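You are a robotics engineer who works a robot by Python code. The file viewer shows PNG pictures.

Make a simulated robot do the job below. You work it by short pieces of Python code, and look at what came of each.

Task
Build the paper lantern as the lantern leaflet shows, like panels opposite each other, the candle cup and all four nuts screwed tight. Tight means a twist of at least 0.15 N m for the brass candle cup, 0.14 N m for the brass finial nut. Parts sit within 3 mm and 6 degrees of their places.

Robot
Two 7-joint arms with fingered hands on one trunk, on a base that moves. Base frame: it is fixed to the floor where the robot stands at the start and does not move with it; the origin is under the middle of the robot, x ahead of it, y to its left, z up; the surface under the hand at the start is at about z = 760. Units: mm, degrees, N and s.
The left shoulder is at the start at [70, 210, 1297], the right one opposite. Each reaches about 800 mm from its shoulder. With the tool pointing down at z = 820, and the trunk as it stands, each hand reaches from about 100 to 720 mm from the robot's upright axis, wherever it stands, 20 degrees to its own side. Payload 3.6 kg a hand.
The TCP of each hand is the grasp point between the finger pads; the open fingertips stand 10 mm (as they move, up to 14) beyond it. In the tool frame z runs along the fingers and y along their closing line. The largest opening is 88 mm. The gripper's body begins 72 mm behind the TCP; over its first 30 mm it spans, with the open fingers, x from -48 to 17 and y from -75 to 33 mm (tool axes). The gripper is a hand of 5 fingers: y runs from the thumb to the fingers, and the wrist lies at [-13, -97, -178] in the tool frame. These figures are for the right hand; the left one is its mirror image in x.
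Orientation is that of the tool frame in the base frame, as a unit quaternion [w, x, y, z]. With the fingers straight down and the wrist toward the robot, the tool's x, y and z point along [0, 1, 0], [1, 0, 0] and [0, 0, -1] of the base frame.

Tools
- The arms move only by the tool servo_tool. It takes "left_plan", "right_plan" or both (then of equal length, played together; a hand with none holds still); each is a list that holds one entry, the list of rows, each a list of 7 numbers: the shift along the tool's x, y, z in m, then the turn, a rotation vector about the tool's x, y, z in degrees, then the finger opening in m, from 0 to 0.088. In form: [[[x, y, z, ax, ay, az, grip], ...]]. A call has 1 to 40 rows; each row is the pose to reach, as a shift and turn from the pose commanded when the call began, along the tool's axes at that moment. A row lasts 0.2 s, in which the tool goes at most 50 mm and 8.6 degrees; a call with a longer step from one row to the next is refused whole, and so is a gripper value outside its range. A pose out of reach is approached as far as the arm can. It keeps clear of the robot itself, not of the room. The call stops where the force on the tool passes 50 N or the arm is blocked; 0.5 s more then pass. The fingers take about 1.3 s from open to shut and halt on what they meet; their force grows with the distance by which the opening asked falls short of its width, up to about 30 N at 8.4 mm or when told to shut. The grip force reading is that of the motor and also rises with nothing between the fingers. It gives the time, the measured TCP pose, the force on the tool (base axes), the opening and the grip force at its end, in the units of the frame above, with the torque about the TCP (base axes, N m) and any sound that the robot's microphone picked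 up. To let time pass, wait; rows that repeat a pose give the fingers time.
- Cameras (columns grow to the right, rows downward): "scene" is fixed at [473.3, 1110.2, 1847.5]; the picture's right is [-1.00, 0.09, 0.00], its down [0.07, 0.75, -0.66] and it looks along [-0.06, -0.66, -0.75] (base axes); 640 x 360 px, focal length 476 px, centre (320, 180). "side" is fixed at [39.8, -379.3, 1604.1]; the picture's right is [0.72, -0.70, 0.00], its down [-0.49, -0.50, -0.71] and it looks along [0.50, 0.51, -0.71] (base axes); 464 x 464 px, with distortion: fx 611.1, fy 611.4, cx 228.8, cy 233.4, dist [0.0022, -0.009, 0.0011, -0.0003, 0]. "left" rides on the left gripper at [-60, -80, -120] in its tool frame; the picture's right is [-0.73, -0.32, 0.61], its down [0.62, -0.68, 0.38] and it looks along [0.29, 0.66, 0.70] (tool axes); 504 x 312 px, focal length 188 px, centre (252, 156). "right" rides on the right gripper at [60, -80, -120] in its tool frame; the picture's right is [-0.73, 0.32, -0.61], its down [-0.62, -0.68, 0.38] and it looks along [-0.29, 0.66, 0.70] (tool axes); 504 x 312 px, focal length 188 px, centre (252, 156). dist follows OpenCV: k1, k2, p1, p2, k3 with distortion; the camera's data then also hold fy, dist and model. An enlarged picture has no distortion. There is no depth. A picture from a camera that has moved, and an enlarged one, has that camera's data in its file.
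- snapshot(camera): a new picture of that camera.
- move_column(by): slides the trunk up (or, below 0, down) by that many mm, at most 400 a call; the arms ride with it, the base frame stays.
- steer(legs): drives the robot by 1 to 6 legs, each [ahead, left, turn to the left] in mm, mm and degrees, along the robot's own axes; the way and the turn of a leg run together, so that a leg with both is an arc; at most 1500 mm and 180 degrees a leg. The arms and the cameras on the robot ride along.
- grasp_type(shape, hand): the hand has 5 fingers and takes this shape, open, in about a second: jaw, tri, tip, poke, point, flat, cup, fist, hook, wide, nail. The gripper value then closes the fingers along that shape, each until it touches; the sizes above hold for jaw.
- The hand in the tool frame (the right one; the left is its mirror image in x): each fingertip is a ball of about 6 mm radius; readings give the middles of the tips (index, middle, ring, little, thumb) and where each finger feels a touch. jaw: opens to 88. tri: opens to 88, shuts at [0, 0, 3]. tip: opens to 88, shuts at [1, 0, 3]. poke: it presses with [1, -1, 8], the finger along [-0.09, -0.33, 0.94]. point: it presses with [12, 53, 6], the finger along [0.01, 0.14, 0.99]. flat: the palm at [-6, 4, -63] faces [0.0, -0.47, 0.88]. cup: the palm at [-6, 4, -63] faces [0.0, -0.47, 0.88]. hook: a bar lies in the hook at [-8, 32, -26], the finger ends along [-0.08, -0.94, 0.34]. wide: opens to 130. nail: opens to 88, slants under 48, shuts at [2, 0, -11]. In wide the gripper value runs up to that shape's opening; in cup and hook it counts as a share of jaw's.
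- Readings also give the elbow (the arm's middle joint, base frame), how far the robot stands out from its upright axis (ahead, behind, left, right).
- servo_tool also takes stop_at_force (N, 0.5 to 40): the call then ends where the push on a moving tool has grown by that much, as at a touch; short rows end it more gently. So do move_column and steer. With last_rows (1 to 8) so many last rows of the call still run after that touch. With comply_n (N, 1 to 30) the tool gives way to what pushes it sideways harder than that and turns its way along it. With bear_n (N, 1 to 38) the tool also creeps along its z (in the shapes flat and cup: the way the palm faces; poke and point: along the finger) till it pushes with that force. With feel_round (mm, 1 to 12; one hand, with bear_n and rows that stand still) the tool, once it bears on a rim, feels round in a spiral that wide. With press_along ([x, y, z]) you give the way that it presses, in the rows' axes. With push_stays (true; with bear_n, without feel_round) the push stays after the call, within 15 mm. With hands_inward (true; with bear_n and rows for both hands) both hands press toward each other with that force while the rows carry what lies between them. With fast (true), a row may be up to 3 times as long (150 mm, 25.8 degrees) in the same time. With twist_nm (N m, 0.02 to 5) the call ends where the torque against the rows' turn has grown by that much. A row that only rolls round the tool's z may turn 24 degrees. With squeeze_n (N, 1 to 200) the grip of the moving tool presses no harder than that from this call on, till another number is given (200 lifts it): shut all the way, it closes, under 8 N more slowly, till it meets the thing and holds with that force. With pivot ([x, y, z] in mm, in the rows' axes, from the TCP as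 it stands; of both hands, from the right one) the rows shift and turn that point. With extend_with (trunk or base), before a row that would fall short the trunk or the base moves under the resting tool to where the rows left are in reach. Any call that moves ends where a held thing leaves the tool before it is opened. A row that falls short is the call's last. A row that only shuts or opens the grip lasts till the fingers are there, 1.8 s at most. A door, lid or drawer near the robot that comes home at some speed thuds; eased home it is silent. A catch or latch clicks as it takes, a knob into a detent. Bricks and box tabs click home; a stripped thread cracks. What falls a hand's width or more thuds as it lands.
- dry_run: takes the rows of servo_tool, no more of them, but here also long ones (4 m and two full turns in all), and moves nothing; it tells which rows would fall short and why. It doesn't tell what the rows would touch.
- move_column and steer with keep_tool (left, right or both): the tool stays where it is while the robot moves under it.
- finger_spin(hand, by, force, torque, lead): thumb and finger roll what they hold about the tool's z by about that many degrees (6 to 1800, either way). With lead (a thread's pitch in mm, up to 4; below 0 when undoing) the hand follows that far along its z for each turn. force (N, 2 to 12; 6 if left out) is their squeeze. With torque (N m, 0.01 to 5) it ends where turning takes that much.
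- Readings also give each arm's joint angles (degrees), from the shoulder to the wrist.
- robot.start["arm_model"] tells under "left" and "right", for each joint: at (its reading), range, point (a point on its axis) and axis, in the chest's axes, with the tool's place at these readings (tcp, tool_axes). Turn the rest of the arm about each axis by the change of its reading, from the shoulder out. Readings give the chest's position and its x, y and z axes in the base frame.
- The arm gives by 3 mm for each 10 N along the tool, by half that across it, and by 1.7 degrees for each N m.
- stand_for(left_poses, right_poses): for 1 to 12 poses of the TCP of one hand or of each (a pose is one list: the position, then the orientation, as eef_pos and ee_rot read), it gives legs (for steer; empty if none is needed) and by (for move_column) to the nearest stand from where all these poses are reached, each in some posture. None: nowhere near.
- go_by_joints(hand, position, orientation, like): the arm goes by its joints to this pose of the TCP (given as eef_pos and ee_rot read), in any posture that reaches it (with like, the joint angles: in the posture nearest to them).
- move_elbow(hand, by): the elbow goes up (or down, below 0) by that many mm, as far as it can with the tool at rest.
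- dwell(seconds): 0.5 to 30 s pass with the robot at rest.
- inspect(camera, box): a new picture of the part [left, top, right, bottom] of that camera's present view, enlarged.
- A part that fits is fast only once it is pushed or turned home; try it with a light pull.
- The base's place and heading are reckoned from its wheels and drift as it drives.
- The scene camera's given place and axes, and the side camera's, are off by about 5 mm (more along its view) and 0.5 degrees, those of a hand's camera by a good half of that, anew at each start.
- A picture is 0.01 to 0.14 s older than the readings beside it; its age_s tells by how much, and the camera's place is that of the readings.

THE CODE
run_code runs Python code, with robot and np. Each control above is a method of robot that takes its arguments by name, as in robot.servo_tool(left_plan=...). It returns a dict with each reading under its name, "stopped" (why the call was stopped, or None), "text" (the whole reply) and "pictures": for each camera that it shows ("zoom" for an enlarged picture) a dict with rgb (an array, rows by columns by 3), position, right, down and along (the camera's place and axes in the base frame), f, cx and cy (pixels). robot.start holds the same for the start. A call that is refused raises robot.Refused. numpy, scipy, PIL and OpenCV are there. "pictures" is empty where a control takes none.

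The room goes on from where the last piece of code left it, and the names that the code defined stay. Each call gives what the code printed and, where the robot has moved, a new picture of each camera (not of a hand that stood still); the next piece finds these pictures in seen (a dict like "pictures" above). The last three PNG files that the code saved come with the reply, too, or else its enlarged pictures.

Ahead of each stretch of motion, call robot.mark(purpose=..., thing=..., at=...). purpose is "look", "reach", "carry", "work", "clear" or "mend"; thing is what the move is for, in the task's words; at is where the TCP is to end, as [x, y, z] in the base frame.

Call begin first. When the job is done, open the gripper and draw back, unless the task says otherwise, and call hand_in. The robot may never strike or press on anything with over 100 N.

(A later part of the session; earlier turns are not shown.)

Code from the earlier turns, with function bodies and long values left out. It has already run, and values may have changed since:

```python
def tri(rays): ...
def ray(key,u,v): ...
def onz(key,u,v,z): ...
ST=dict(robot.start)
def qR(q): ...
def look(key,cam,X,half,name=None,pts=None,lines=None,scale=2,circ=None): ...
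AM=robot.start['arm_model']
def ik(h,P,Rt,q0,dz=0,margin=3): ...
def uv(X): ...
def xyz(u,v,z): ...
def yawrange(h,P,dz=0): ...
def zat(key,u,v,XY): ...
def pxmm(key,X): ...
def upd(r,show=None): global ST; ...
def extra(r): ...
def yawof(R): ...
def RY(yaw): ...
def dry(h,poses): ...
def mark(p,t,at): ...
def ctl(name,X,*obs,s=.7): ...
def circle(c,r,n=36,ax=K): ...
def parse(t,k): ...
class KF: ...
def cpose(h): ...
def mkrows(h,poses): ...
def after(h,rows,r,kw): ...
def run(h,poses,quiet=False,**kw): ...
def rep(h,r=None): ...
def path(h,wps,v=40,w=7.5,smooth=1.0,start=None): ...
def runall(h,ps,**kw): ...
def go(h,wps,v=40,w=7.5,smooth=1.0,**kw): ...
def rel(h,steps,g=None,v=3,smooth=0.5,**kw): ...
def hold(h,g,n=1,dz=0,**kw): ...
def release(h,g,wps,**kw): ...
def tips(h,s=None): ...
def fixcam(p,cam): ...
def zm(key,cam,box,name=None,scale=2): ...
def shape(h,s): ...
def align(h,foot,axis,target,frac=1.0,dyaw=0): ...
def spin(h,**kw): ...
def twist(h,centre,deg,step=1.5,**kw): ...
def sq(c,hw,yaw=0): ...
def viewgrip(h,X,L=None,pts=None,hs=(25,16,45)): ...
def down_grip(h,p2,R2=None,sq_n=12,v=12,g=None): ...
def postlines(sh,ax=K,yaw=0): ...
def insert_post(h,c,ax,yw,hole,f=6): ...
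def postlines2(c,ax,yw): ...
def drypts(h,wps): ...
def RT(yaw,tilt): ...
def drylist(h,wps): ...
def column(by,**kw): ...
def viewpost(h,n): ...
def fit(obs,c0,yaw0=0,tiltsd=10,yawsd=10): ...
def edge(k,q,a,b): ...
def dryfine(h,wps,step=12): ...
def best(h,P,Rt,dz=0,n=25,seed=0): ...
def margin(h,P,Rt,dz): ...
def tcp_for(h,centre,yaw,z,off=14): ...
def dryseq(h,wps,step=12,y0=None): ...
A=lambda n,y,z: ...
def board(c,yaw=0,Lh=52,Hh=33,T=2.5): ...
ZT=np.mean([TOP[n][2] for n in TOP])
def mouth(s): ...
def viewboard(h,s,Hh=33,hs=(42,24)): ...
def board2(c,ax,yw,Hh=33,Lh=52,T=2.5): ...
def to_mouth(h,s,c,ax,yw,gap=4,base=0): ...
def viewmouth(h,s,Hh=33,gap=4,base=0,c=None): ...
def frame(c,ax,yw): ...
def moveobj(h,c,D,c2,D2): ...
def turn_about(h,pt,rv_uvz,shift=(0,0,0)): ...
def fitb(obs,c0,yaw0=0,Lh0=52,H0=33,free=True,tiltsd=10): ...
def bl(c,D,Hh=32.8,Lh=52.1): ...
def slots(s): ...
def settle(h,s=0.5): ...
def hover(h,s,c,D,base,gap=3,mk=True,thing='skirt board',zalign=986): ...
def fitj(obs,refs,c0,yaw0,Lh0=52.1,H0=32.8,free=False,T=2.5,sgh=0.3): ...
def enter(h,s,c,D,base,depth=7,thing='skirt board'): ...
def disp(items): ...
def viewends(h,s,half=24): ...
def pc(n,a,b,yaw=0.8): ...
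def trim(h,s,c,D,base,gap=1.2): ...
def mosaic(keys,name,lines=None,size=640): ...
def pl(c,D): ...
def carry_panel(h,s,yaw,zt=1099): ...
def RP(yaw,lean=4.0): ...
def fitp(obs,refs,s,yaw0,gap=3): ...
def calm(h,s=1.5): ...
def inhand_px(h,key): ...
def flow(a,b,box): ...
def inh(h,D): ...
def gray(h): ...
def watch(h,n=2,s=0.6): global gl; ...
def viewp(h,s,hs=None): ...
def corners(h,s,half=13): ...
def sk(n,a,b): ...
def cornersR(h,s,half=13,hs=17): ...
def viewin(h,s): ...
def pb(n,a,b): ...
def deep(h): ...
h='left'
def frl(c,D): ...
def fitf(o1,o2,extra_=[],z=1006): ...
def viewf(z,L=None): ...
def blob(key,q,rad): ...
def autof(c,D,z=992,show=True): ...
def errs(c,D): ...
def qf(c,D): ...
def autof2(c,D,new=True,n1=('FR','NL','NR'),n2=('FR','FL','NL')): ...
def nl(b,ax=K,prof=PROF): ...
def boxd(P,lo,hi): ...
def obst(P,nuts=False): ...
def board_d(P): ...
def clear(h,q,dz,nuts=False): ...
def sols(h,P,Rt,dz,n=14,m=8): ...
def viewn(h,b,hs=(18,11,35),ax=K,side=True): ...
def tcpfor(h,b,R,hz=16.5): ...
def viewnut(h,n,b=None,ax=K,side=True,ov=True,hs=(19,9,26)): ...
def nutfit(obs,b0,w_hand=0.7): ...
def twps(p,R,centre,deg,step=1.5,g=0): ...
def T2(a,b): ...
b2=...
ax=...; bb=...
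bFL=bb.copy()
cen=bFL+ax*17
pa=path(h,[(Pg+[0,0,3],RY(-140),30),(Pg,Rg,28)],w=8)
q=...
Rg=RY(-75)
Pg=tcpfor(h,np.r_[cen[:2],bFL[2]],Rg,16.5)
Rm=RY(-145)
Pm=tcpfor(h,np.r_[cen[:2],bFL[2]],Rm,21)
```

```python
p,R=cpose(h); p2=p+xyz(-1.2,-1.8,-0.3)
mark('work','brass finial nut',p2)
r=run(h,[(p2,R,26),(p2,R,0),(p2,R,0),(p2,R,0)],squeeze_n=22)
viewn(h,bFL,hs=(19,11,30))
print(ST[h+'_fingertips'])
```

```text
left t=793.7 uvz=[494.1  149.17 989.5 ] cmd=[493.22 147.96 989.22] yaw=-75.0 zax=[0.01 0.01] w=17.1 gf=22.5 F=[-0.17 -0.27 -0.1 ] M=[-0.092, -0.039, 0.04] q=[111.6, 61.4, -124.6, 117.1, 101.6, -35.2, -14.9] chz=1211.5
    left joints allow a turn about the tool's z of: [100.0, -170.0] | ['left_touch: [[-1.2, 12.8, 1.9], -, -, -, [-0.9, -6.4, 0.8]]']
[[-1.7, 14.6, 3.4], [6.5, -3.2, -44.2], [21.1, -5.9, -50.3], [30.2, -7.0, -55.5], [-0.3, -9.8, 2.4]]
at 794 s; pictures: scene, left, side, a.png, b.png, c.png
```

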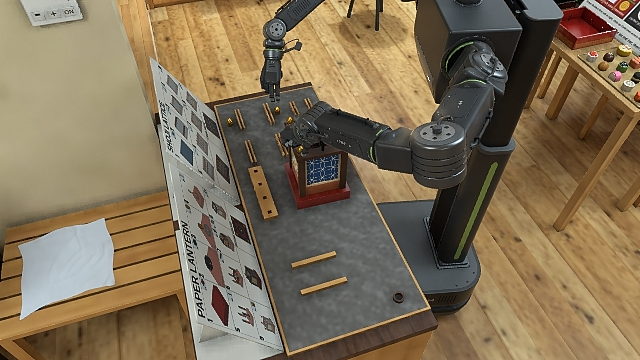

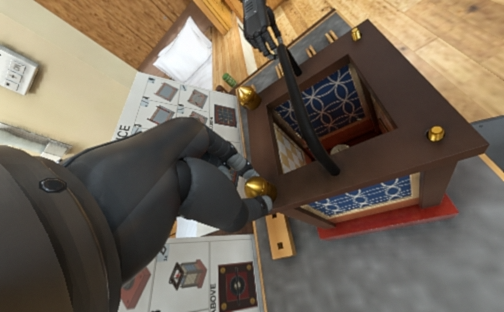

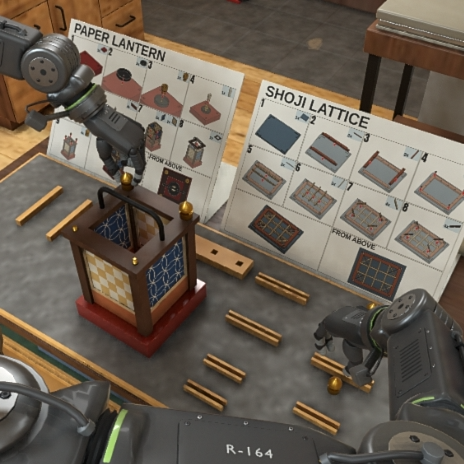

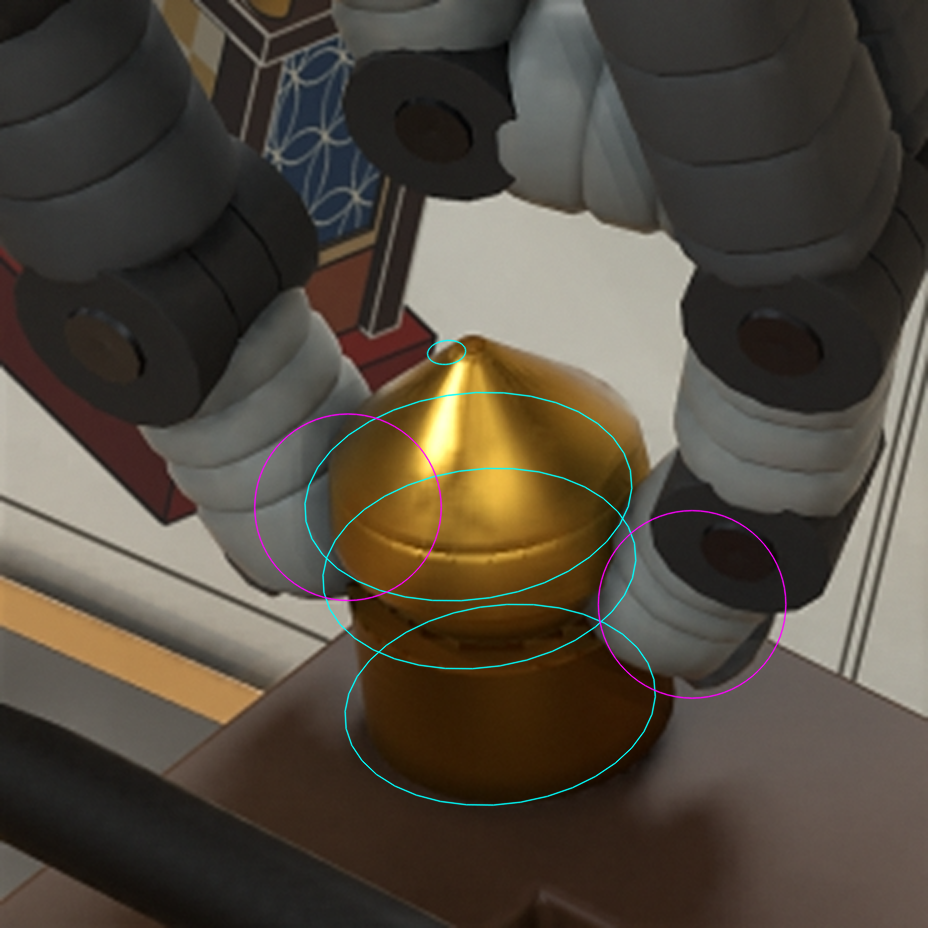

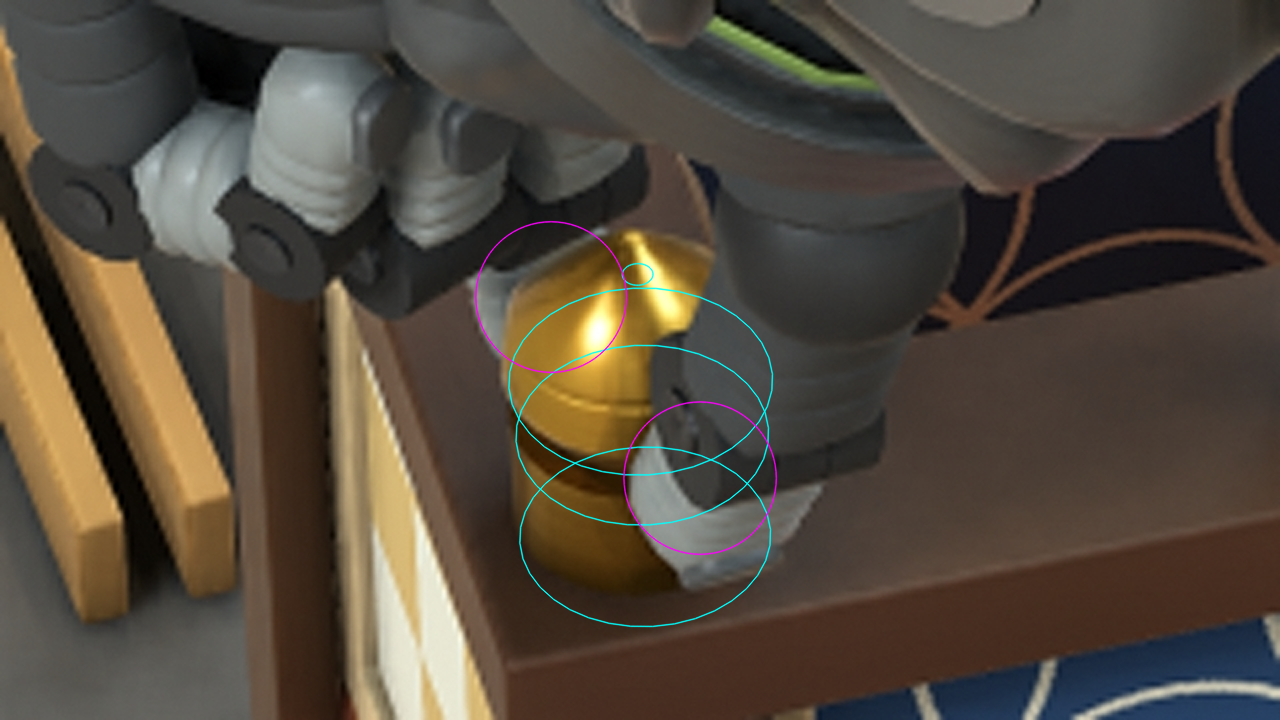

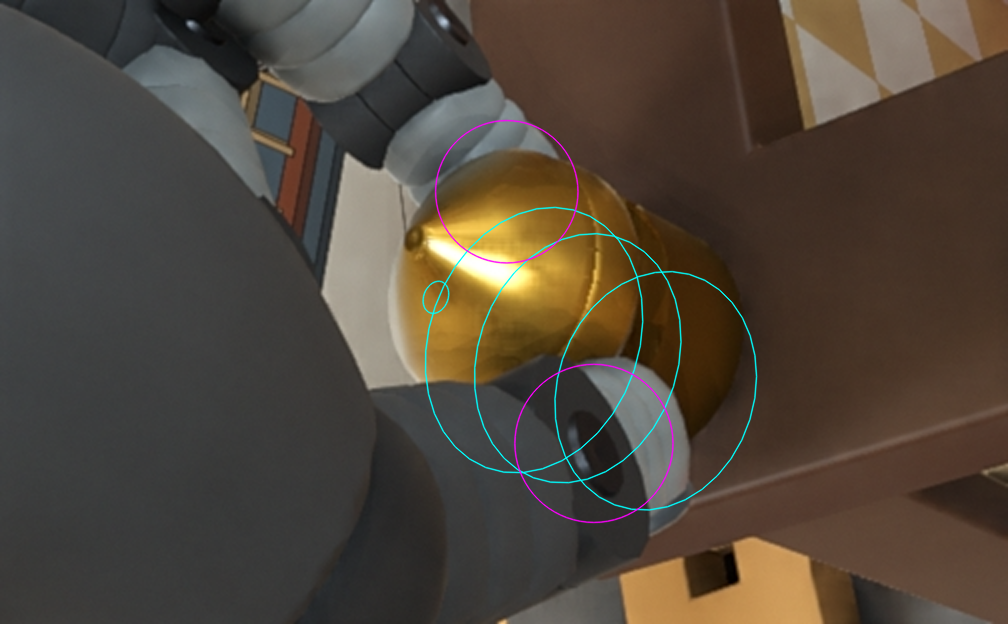

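```python
p,R=cpose(h); p2=p+xyz(-0.5,2.2,-1.0); c2=p2+R@np.array([-1.0,2.4,0]); print(uv(c2))
r=run(h,[(p+(p2-p)*0.5,R,0),(p2,R,0)]+twps(p2,R,c2,57),twist_nm=0.19)
print(r['stopped'])
if r['stopped']:
    p,R=cpose(h); run(h,[(p,R,28)])
viewn(h,bFL,hs=(19,11,30))
```

```text
[492.38 147.58 988.22]
left t=804.2 uvz=[495.93 148.2  986.9 ] cmd=[495.03 148.56 987.89] yaw=-131.9 zax=[-0.09 -0.12] w=16.1 gf=21.9 F=[-0.19 -1.19 -0.2 ] M=[-0.097, 0.065, 0.21] q=[96.1, 49.8, -107.8, 93.0, 131.9, -70.6, -86.6] chz=1217.0
    left joints allow a turn about the tool's z of: [40.0, -60.0] | ['left_touch: [[-0.6, 12.4, 1.3], -, -, -, [-1.1, -8.4, -0.7]]']
None
at 804 s; pictures: scene, left, side, a.png, b.png, c.png
```

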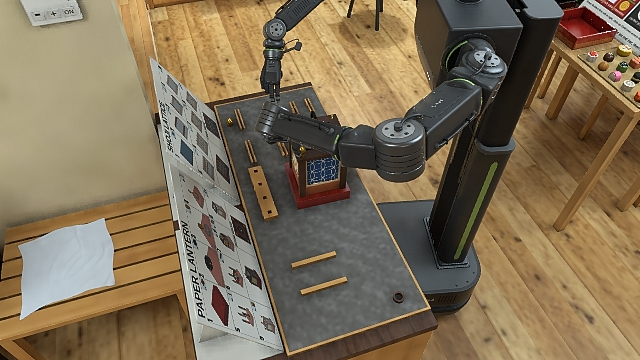

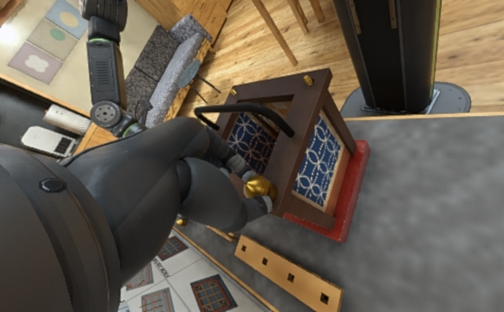

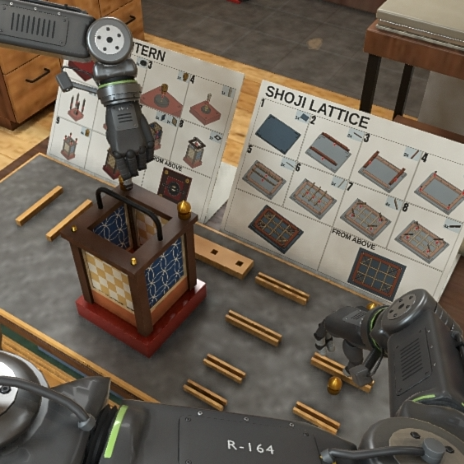

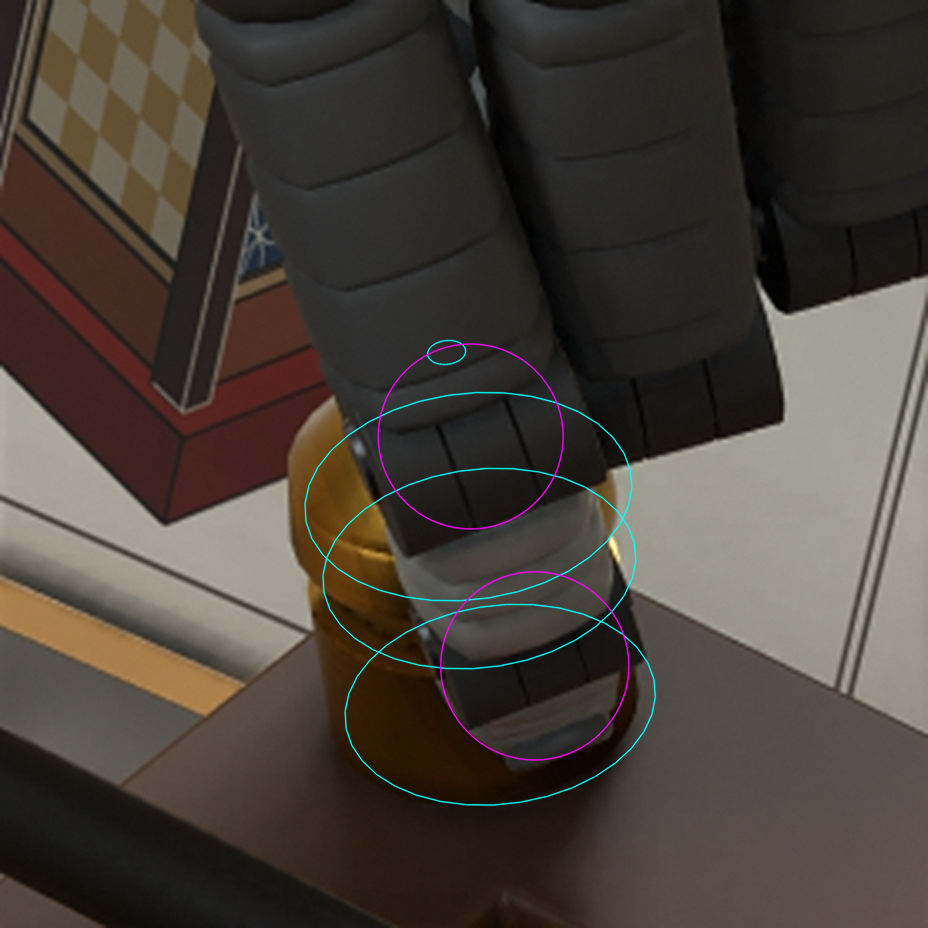

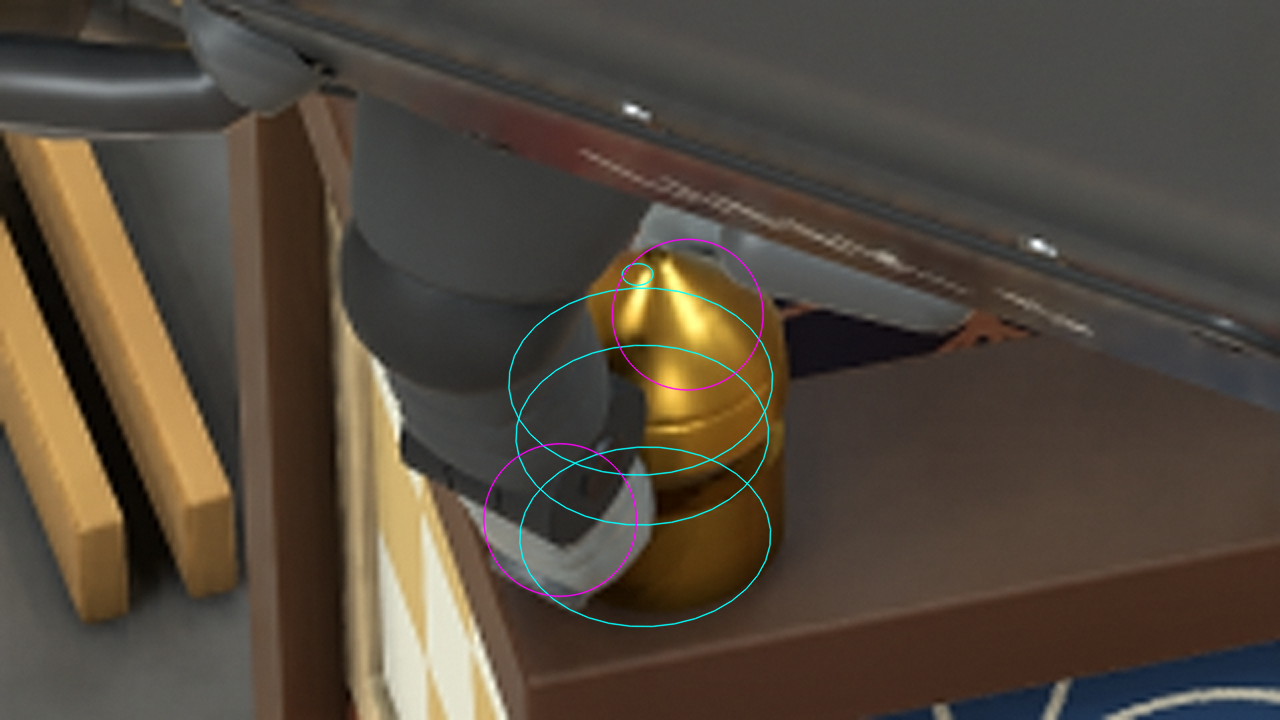

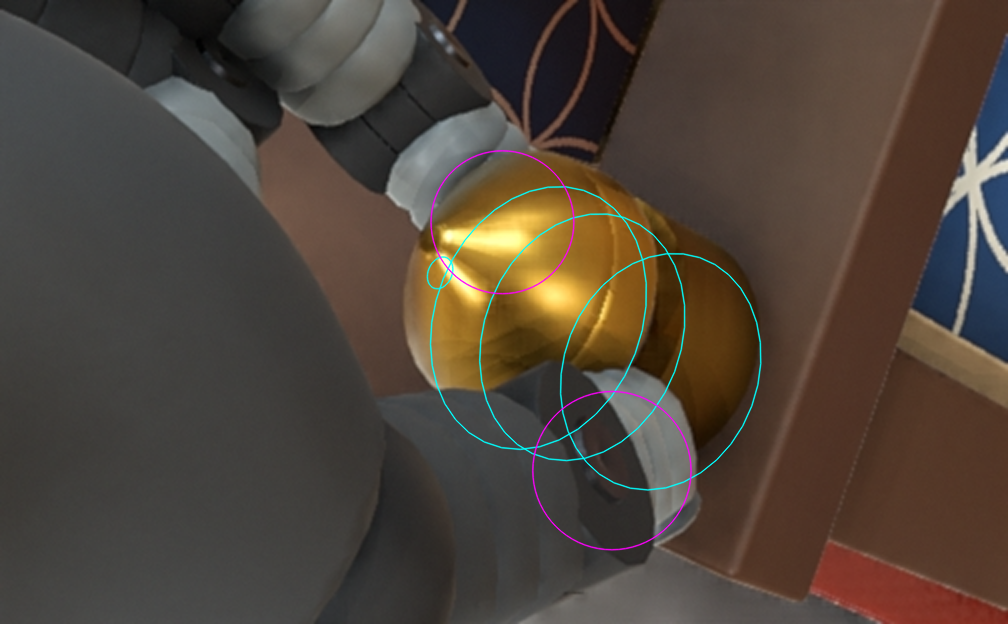

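```python
p,R=cpose(h); c2=p+R@np.array([-1.0,2.0,0])
r=run(h,twps(p,R,c2,7.5),twist_nm=0.06); print(r['stopped'])
p,R=cpose(h); mark('clear','brass finial nut',p); run(h,[(p,R,30)])
viewn(h,bFL,hs=(19,11,30))
```

```text
(pose differs from commanded) [-0.12 -1.1   1.92] [ 0.27 -0.05  3.96]
left t=805.2 uvz=[494.79 146.53 989.9 ] cmd=[494.99 147.3  989.71] yaw=-133.9 zax=[-0.04  0.16] w=10.3 gf=21.5 F=[-1.27 -4.73  0.3 ] M=[0.015, -0.024, 0.02] q=[95.8, 48.8, -107.2, 92.3, 131.5, -72.3, -88.0] chz=1217.9
    left joints allow a turn about the tool's z of: [40.0, -230.0] | stopped in row 4 (left hand): the held thing left the tool; the commanded pose is now the measured one | ['left_touch: [[-3.4, -0.9, -5.1], -, -, -, -]']
stopped in row 4 (left hand): the held thing left the tool; the commanded pose is now the measured one
left t=806.9 uvz=[495.56 147.16 989.1 ] cmd=[495.39 147.2  989.28] yaw=-133.9 zax=[-0.04  0.16] w=30.8 gf=0.0 F=[ 0.1  -0.44  0.2 ] M=[0.024, 0.015, 0.04] q=[95.8, 48.8, -107.1, 92.3, 131.4, -72.2, -87.9] chz=1217.2
    left joints allow a turn about the tool's z of: [40.0, -230.0] | []
at 807 s; pictures: scene, left, side, a.png, b.png, c.png
```

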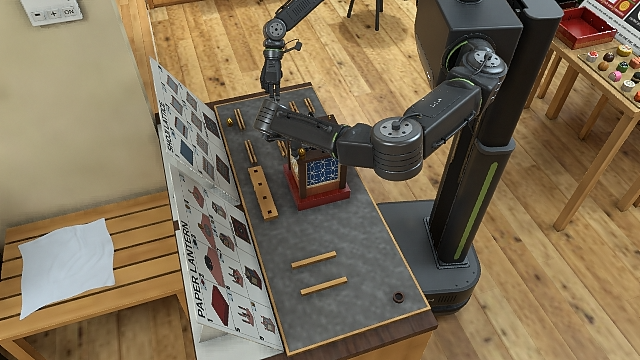

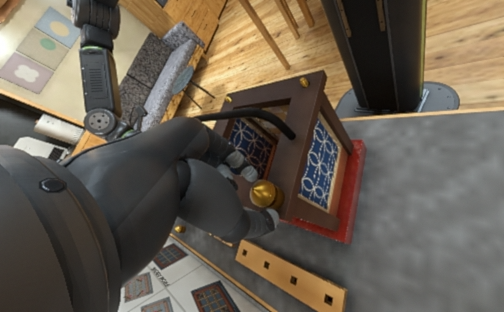

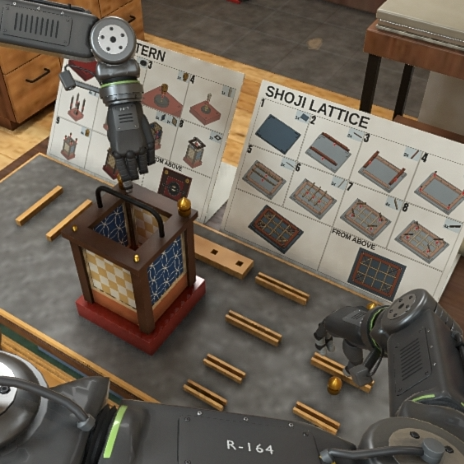

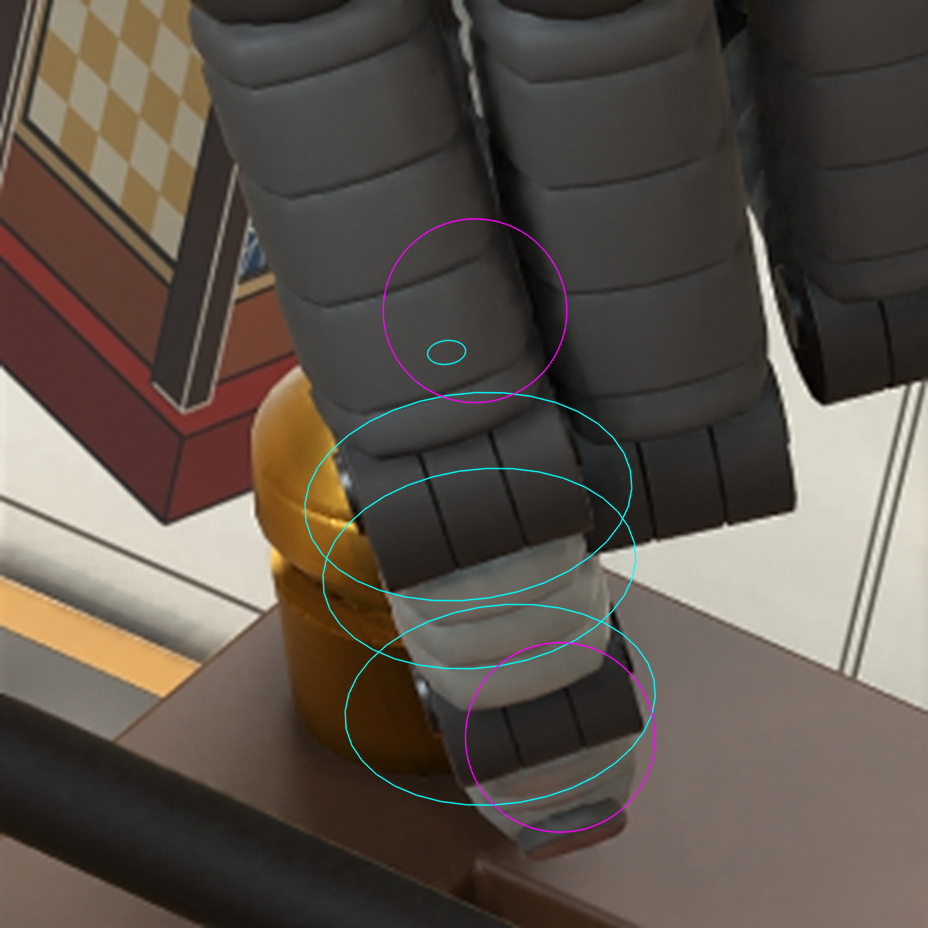

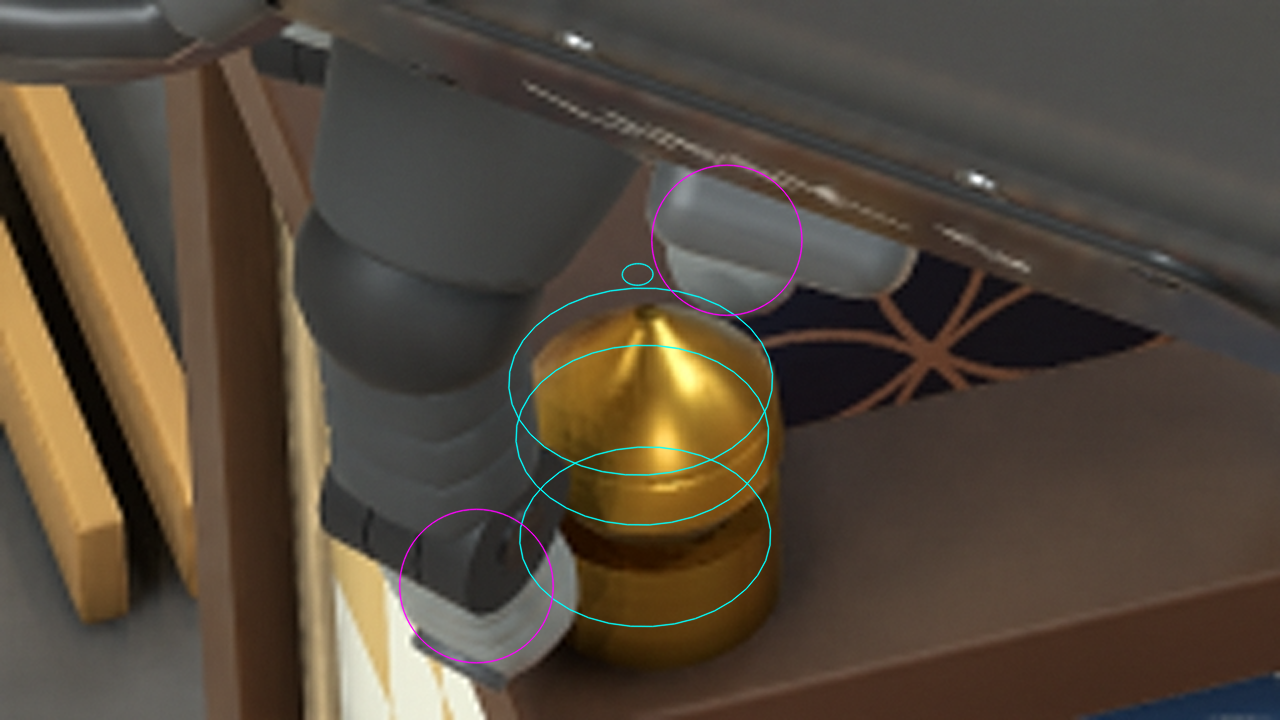

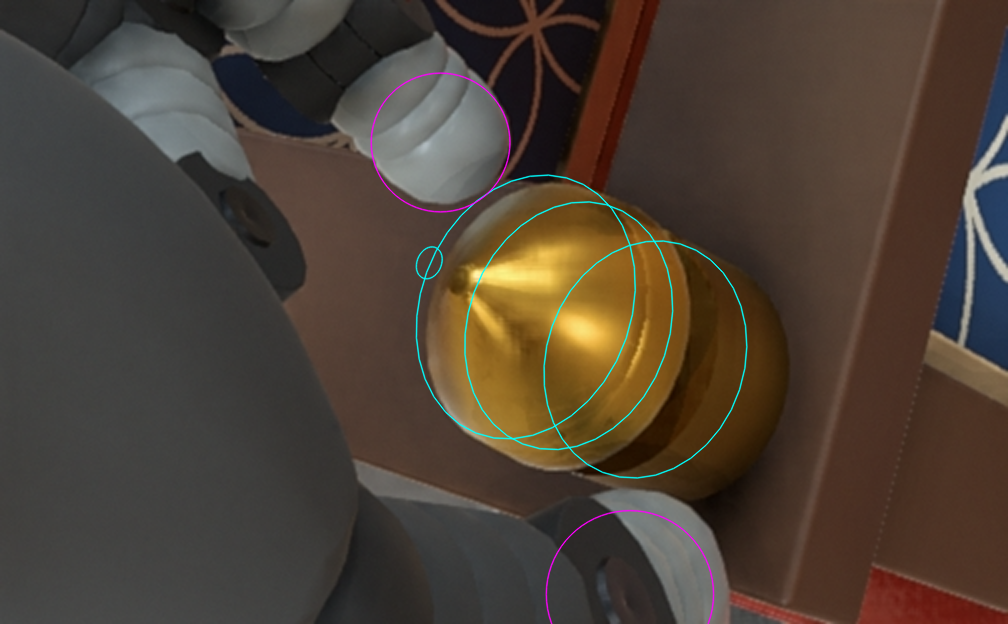

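```python
look('g1','side',xyz(431,92,960),75,'a.png'); look('g2','scene',xyz(431,92,940),45,'b.png')
```

```text
at 807 s; pictures: a.png, b.png
```

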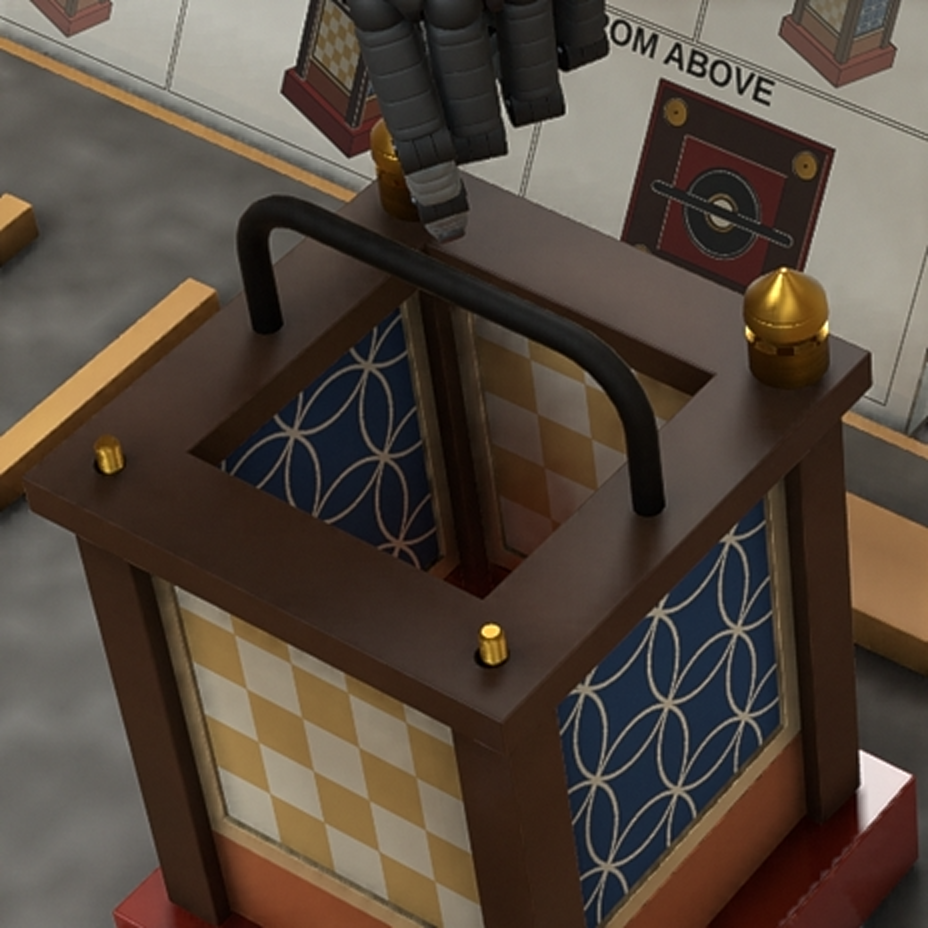

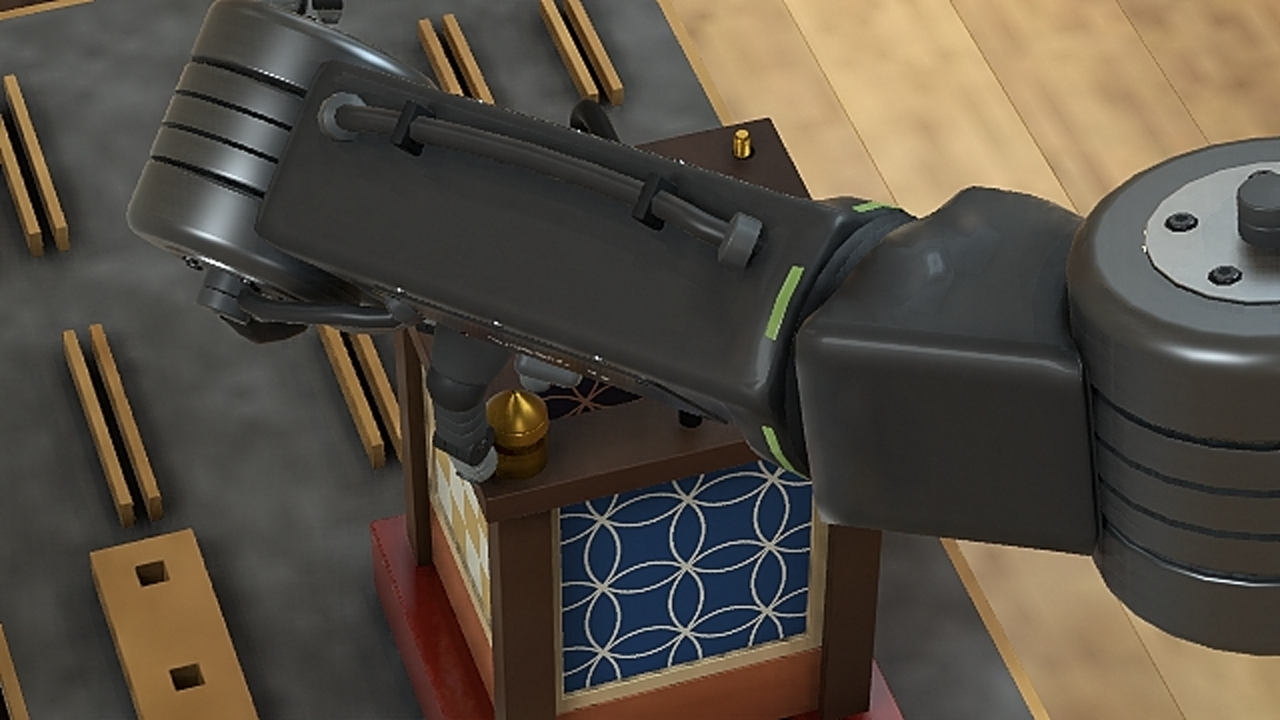

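```python
X,e=tri([ray('g1',490,631),ray('g2',741,134)]); print('NR',uv(X),e)
print('NL',uv(onz('g1',107,442,ZT)),'NR',uv(onz('g1',490,631,ZT)),'FR',uv(onz('g1',783,270,1002)),'FL',uv(onz('g2',516,394,1002)))
bb,ax=nutfit([('f1',(275,600),'side'),('f1',(420,775),'rim'),('f1',(330,745),'rim'),('f2',(647,314),'tip'),('f2',(650,668),'rim'),('f2',(779,560),'side'),('f3',(462,280),'tip'),('f3',(789,375),'rim')],bFL+xyz(0,4,0))
```

```text
NR [376.5   38.33 980.98] [0.37, 0.37]
NL [376.78 153.16 980.75] NR [376.29  38.62 980.75] FR [ 492.41   37.98 1002.  ] FL [ 493.05  154.37 1002.  ]
nut [493.21 153.65 972.53] lean [-0.25 -1.27] sd [0.17 0.3  0.16 0.6  0.98] res [0.2 0.1 0.  0.1 0.1 0.2 0.7 0.4]
at 807 s; pictures: none, as the robot has not moved
```

```python
bFL=bb.copy(); cen=np.r_[(bFL+ax*15)[:2],bFL[2]]
Rg=RY(-90); Pg=cen+[0,0,16]-Rg@np.array([-1.0,1.8,0])
Rm=RY(-120); Pm=cen+[0,0,16.5]-Rm@np.array([-1.0,0.5,0])
mark('mend','brass finial nut',Pg)
go(h,[(Pm,Rm,31),(Pg,Rg,30)],w=8)
viewn(h,bFL,hs=(19,11,30))
```

```text
left t=809.0 uvz=[491.86 155.08 987.8 ] cmd=[493.2  155.1  988.23] yaw=-90.0 zax=[-0.04  0.  ] w=31.0 gf=0.0 F=[0.48 1.12 0.3 ] M=[0.024, -0.027, 0.01] q=[103.2, 61.8, -115.2, 111.1, 115.1, -44.2, -41.1] chz=1214.9
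    left joints allow a turn about the tool's z of: [80.0, -190.0] | []
at 809 s; pictures: scene, left, side, a.png, b.png, c.png
```

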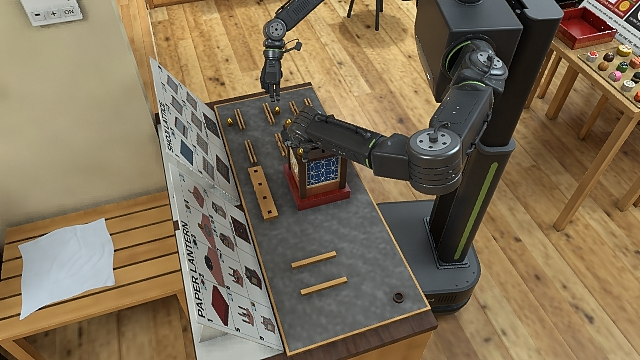

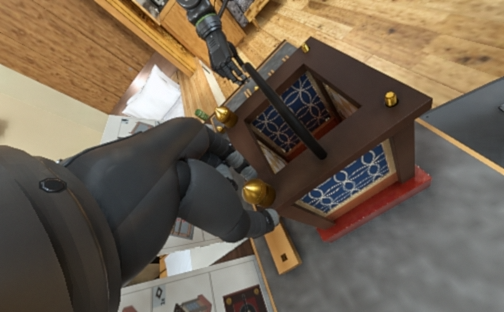

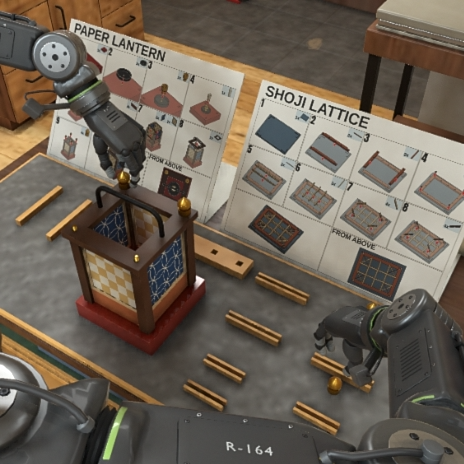

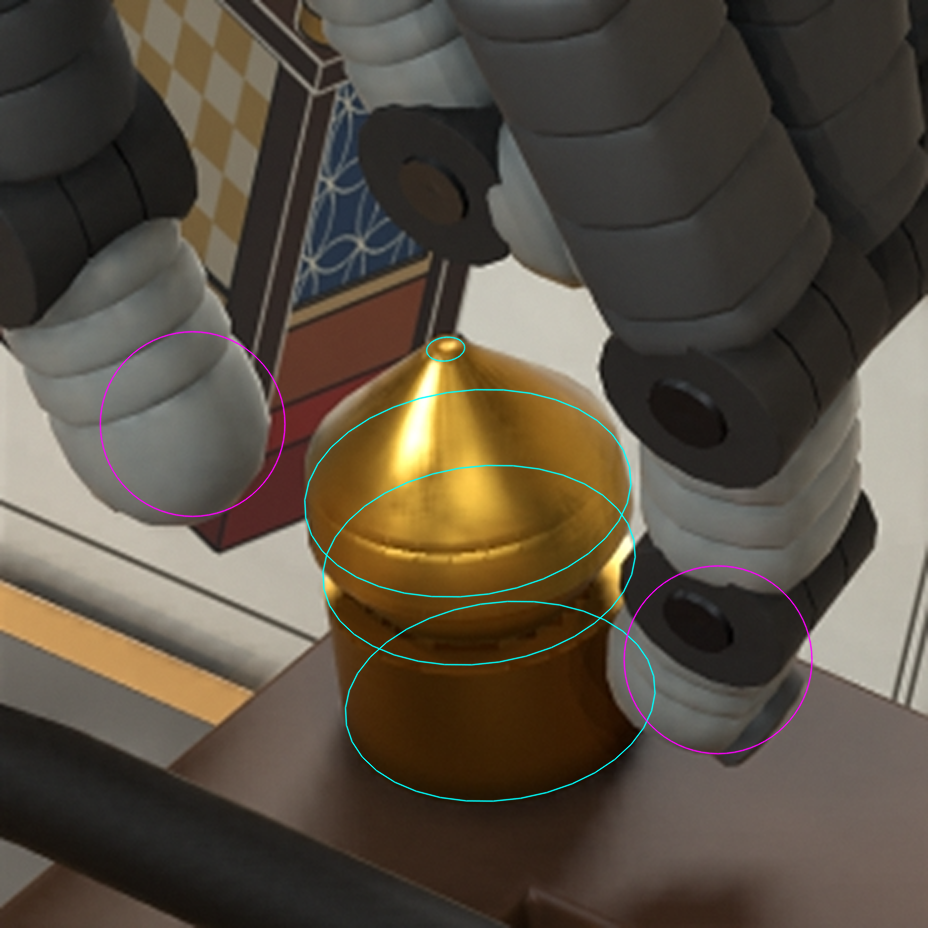

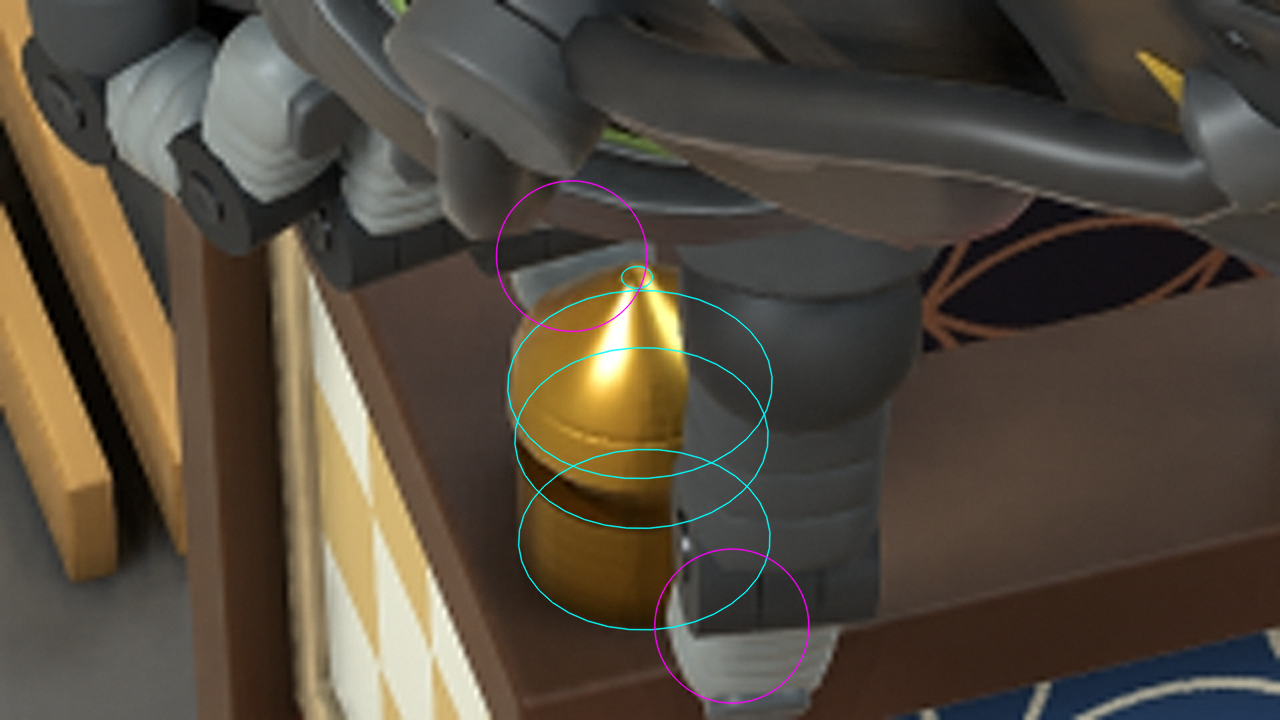

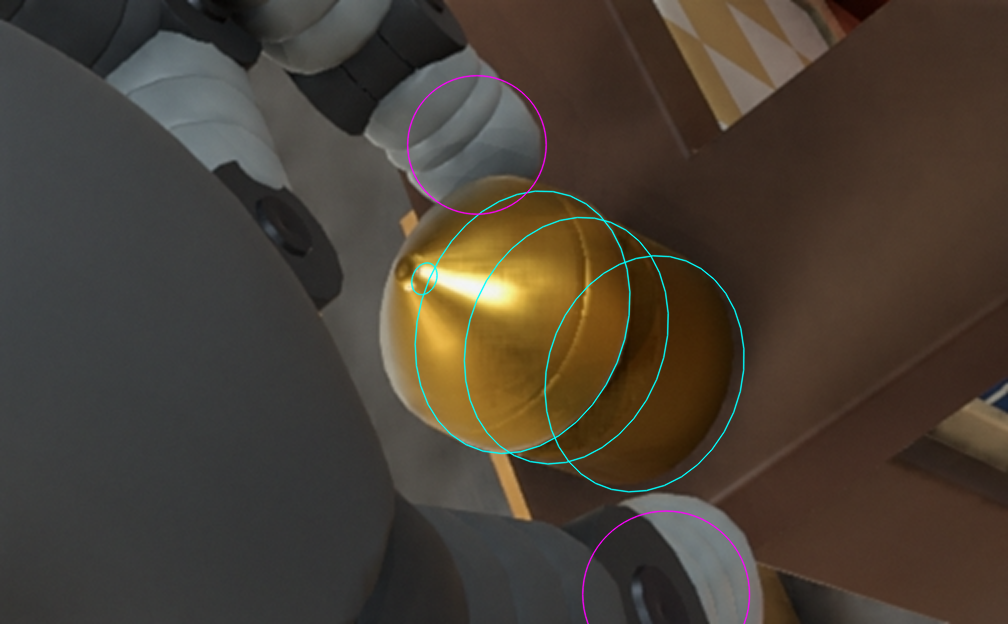

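```python
def tighten(h,p2,off,deg=66,tq=0.17,sq=30,step=3,g=30):
    _,R=cpose(h)
    r=run(h,[(p2,R,26),(p2,R,0),(p2,R,0)],squeeze_n=sq)
    t=np.array(ST[h+'_fingertips'],float); m=(t[0]+t[4])/2; print('mid',m,ST[h+'_width'])
    if ST[h+'_width']<14.5 or r['stopped']:
        p,R=cpose(h); run(h,[(p,R,g)]); return None
    p,R=cpose(h); c=p+R@np.r_[m[:2],0]; p3=p+R@np.r_[np.clip(np.array(off)-m[:2],-2,2),0]; c=c+(p3-p)
    r=run(h,twps(p3,R,c,deg,step=step),twist_nm=tq); print(r['stopped'])
    p,R=cpose(h); run(h,[(p,R,g)]); return r
p,R=cpose(h); p2=p+xyz(1.3,-0.3,0); mark('work','brass finial nut',p2)
r=tighten(h,p2,(-1.0,1.8))
viewn(h,bFL,hs=(19,11,30))
```

```text
left t=810.4 uvz=[495.61 157.35 987.5 ] cmd=[494.83 155.55 988.01] yaw=-89.9 zax=[-0.06  0.  ] w=18.9 gf=25.7 F=[ 2.16  0.39 -0.4 ] M=[-0.022, -0.005, 0.02] q=[102.9, 61.5, -115.0, 110.5, 115.4, -44.3, -41.5] chz=1214.8
    left joints allow a turn about the tool's z of: [80.0, -190.0] | ['left_touch: [[-2.4, 13.1, 3.4], -, -, -, [-1.1, -7.4, 1.0]]']
mid [-0.4   2.85  2.5 ] 18.9
   (pose differs from commanded) [ 0.12 -1.6  -0.08] [-0.97  0.11  3.53]
left t=813.8 uvz=[496.15 154.12 987.9 ] cmd=[495.83 154.39 987.94] yaw=-119.4 zax=[-0.13 -0.94] w=15.8 gf=30.0 F=[ 2.14 -1.35 -0.1 ] M=[-0.187, 0.036, 0.21] q=[96.5, 54.8, -108.1, 98.2, 129.5, -62.7, -76.6] chz=1218.7
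    left joints allow a turn about the tool's z of: [60.0, -220.0] | stopped in row 11 (left hand): the torque grew by the amount asked; the commanded pose is now the measured one | ['left_touch: [[-0.2, 13.4, 2.7], -, -, -, [-4.2, -6.5, -0.4]]']
stopped in row 11 (left hand): the torque grew by the amount asked; the commanded pose is now the measured one
left t=815.4 uvz=[495.84 154.51 988.1 ] cmd=[495.83 154.47 988.04] yaw=-119.5 zax=[-0.04 -0.72] w=30.5 gf=0.0 F=[ 0.44  0.51 -0.5 ] M=[0.012, 0.007, -0.02] q=[96.6, 54.6, -108.1, 98.1, 129.3, -63.0, -76.5] chz=1218.8
    left joints allow a turn about the tool's z of: [60.0, -220.0] | []
at 815 s; pictures: scene, left, side, a.png, b.png, c.png
```

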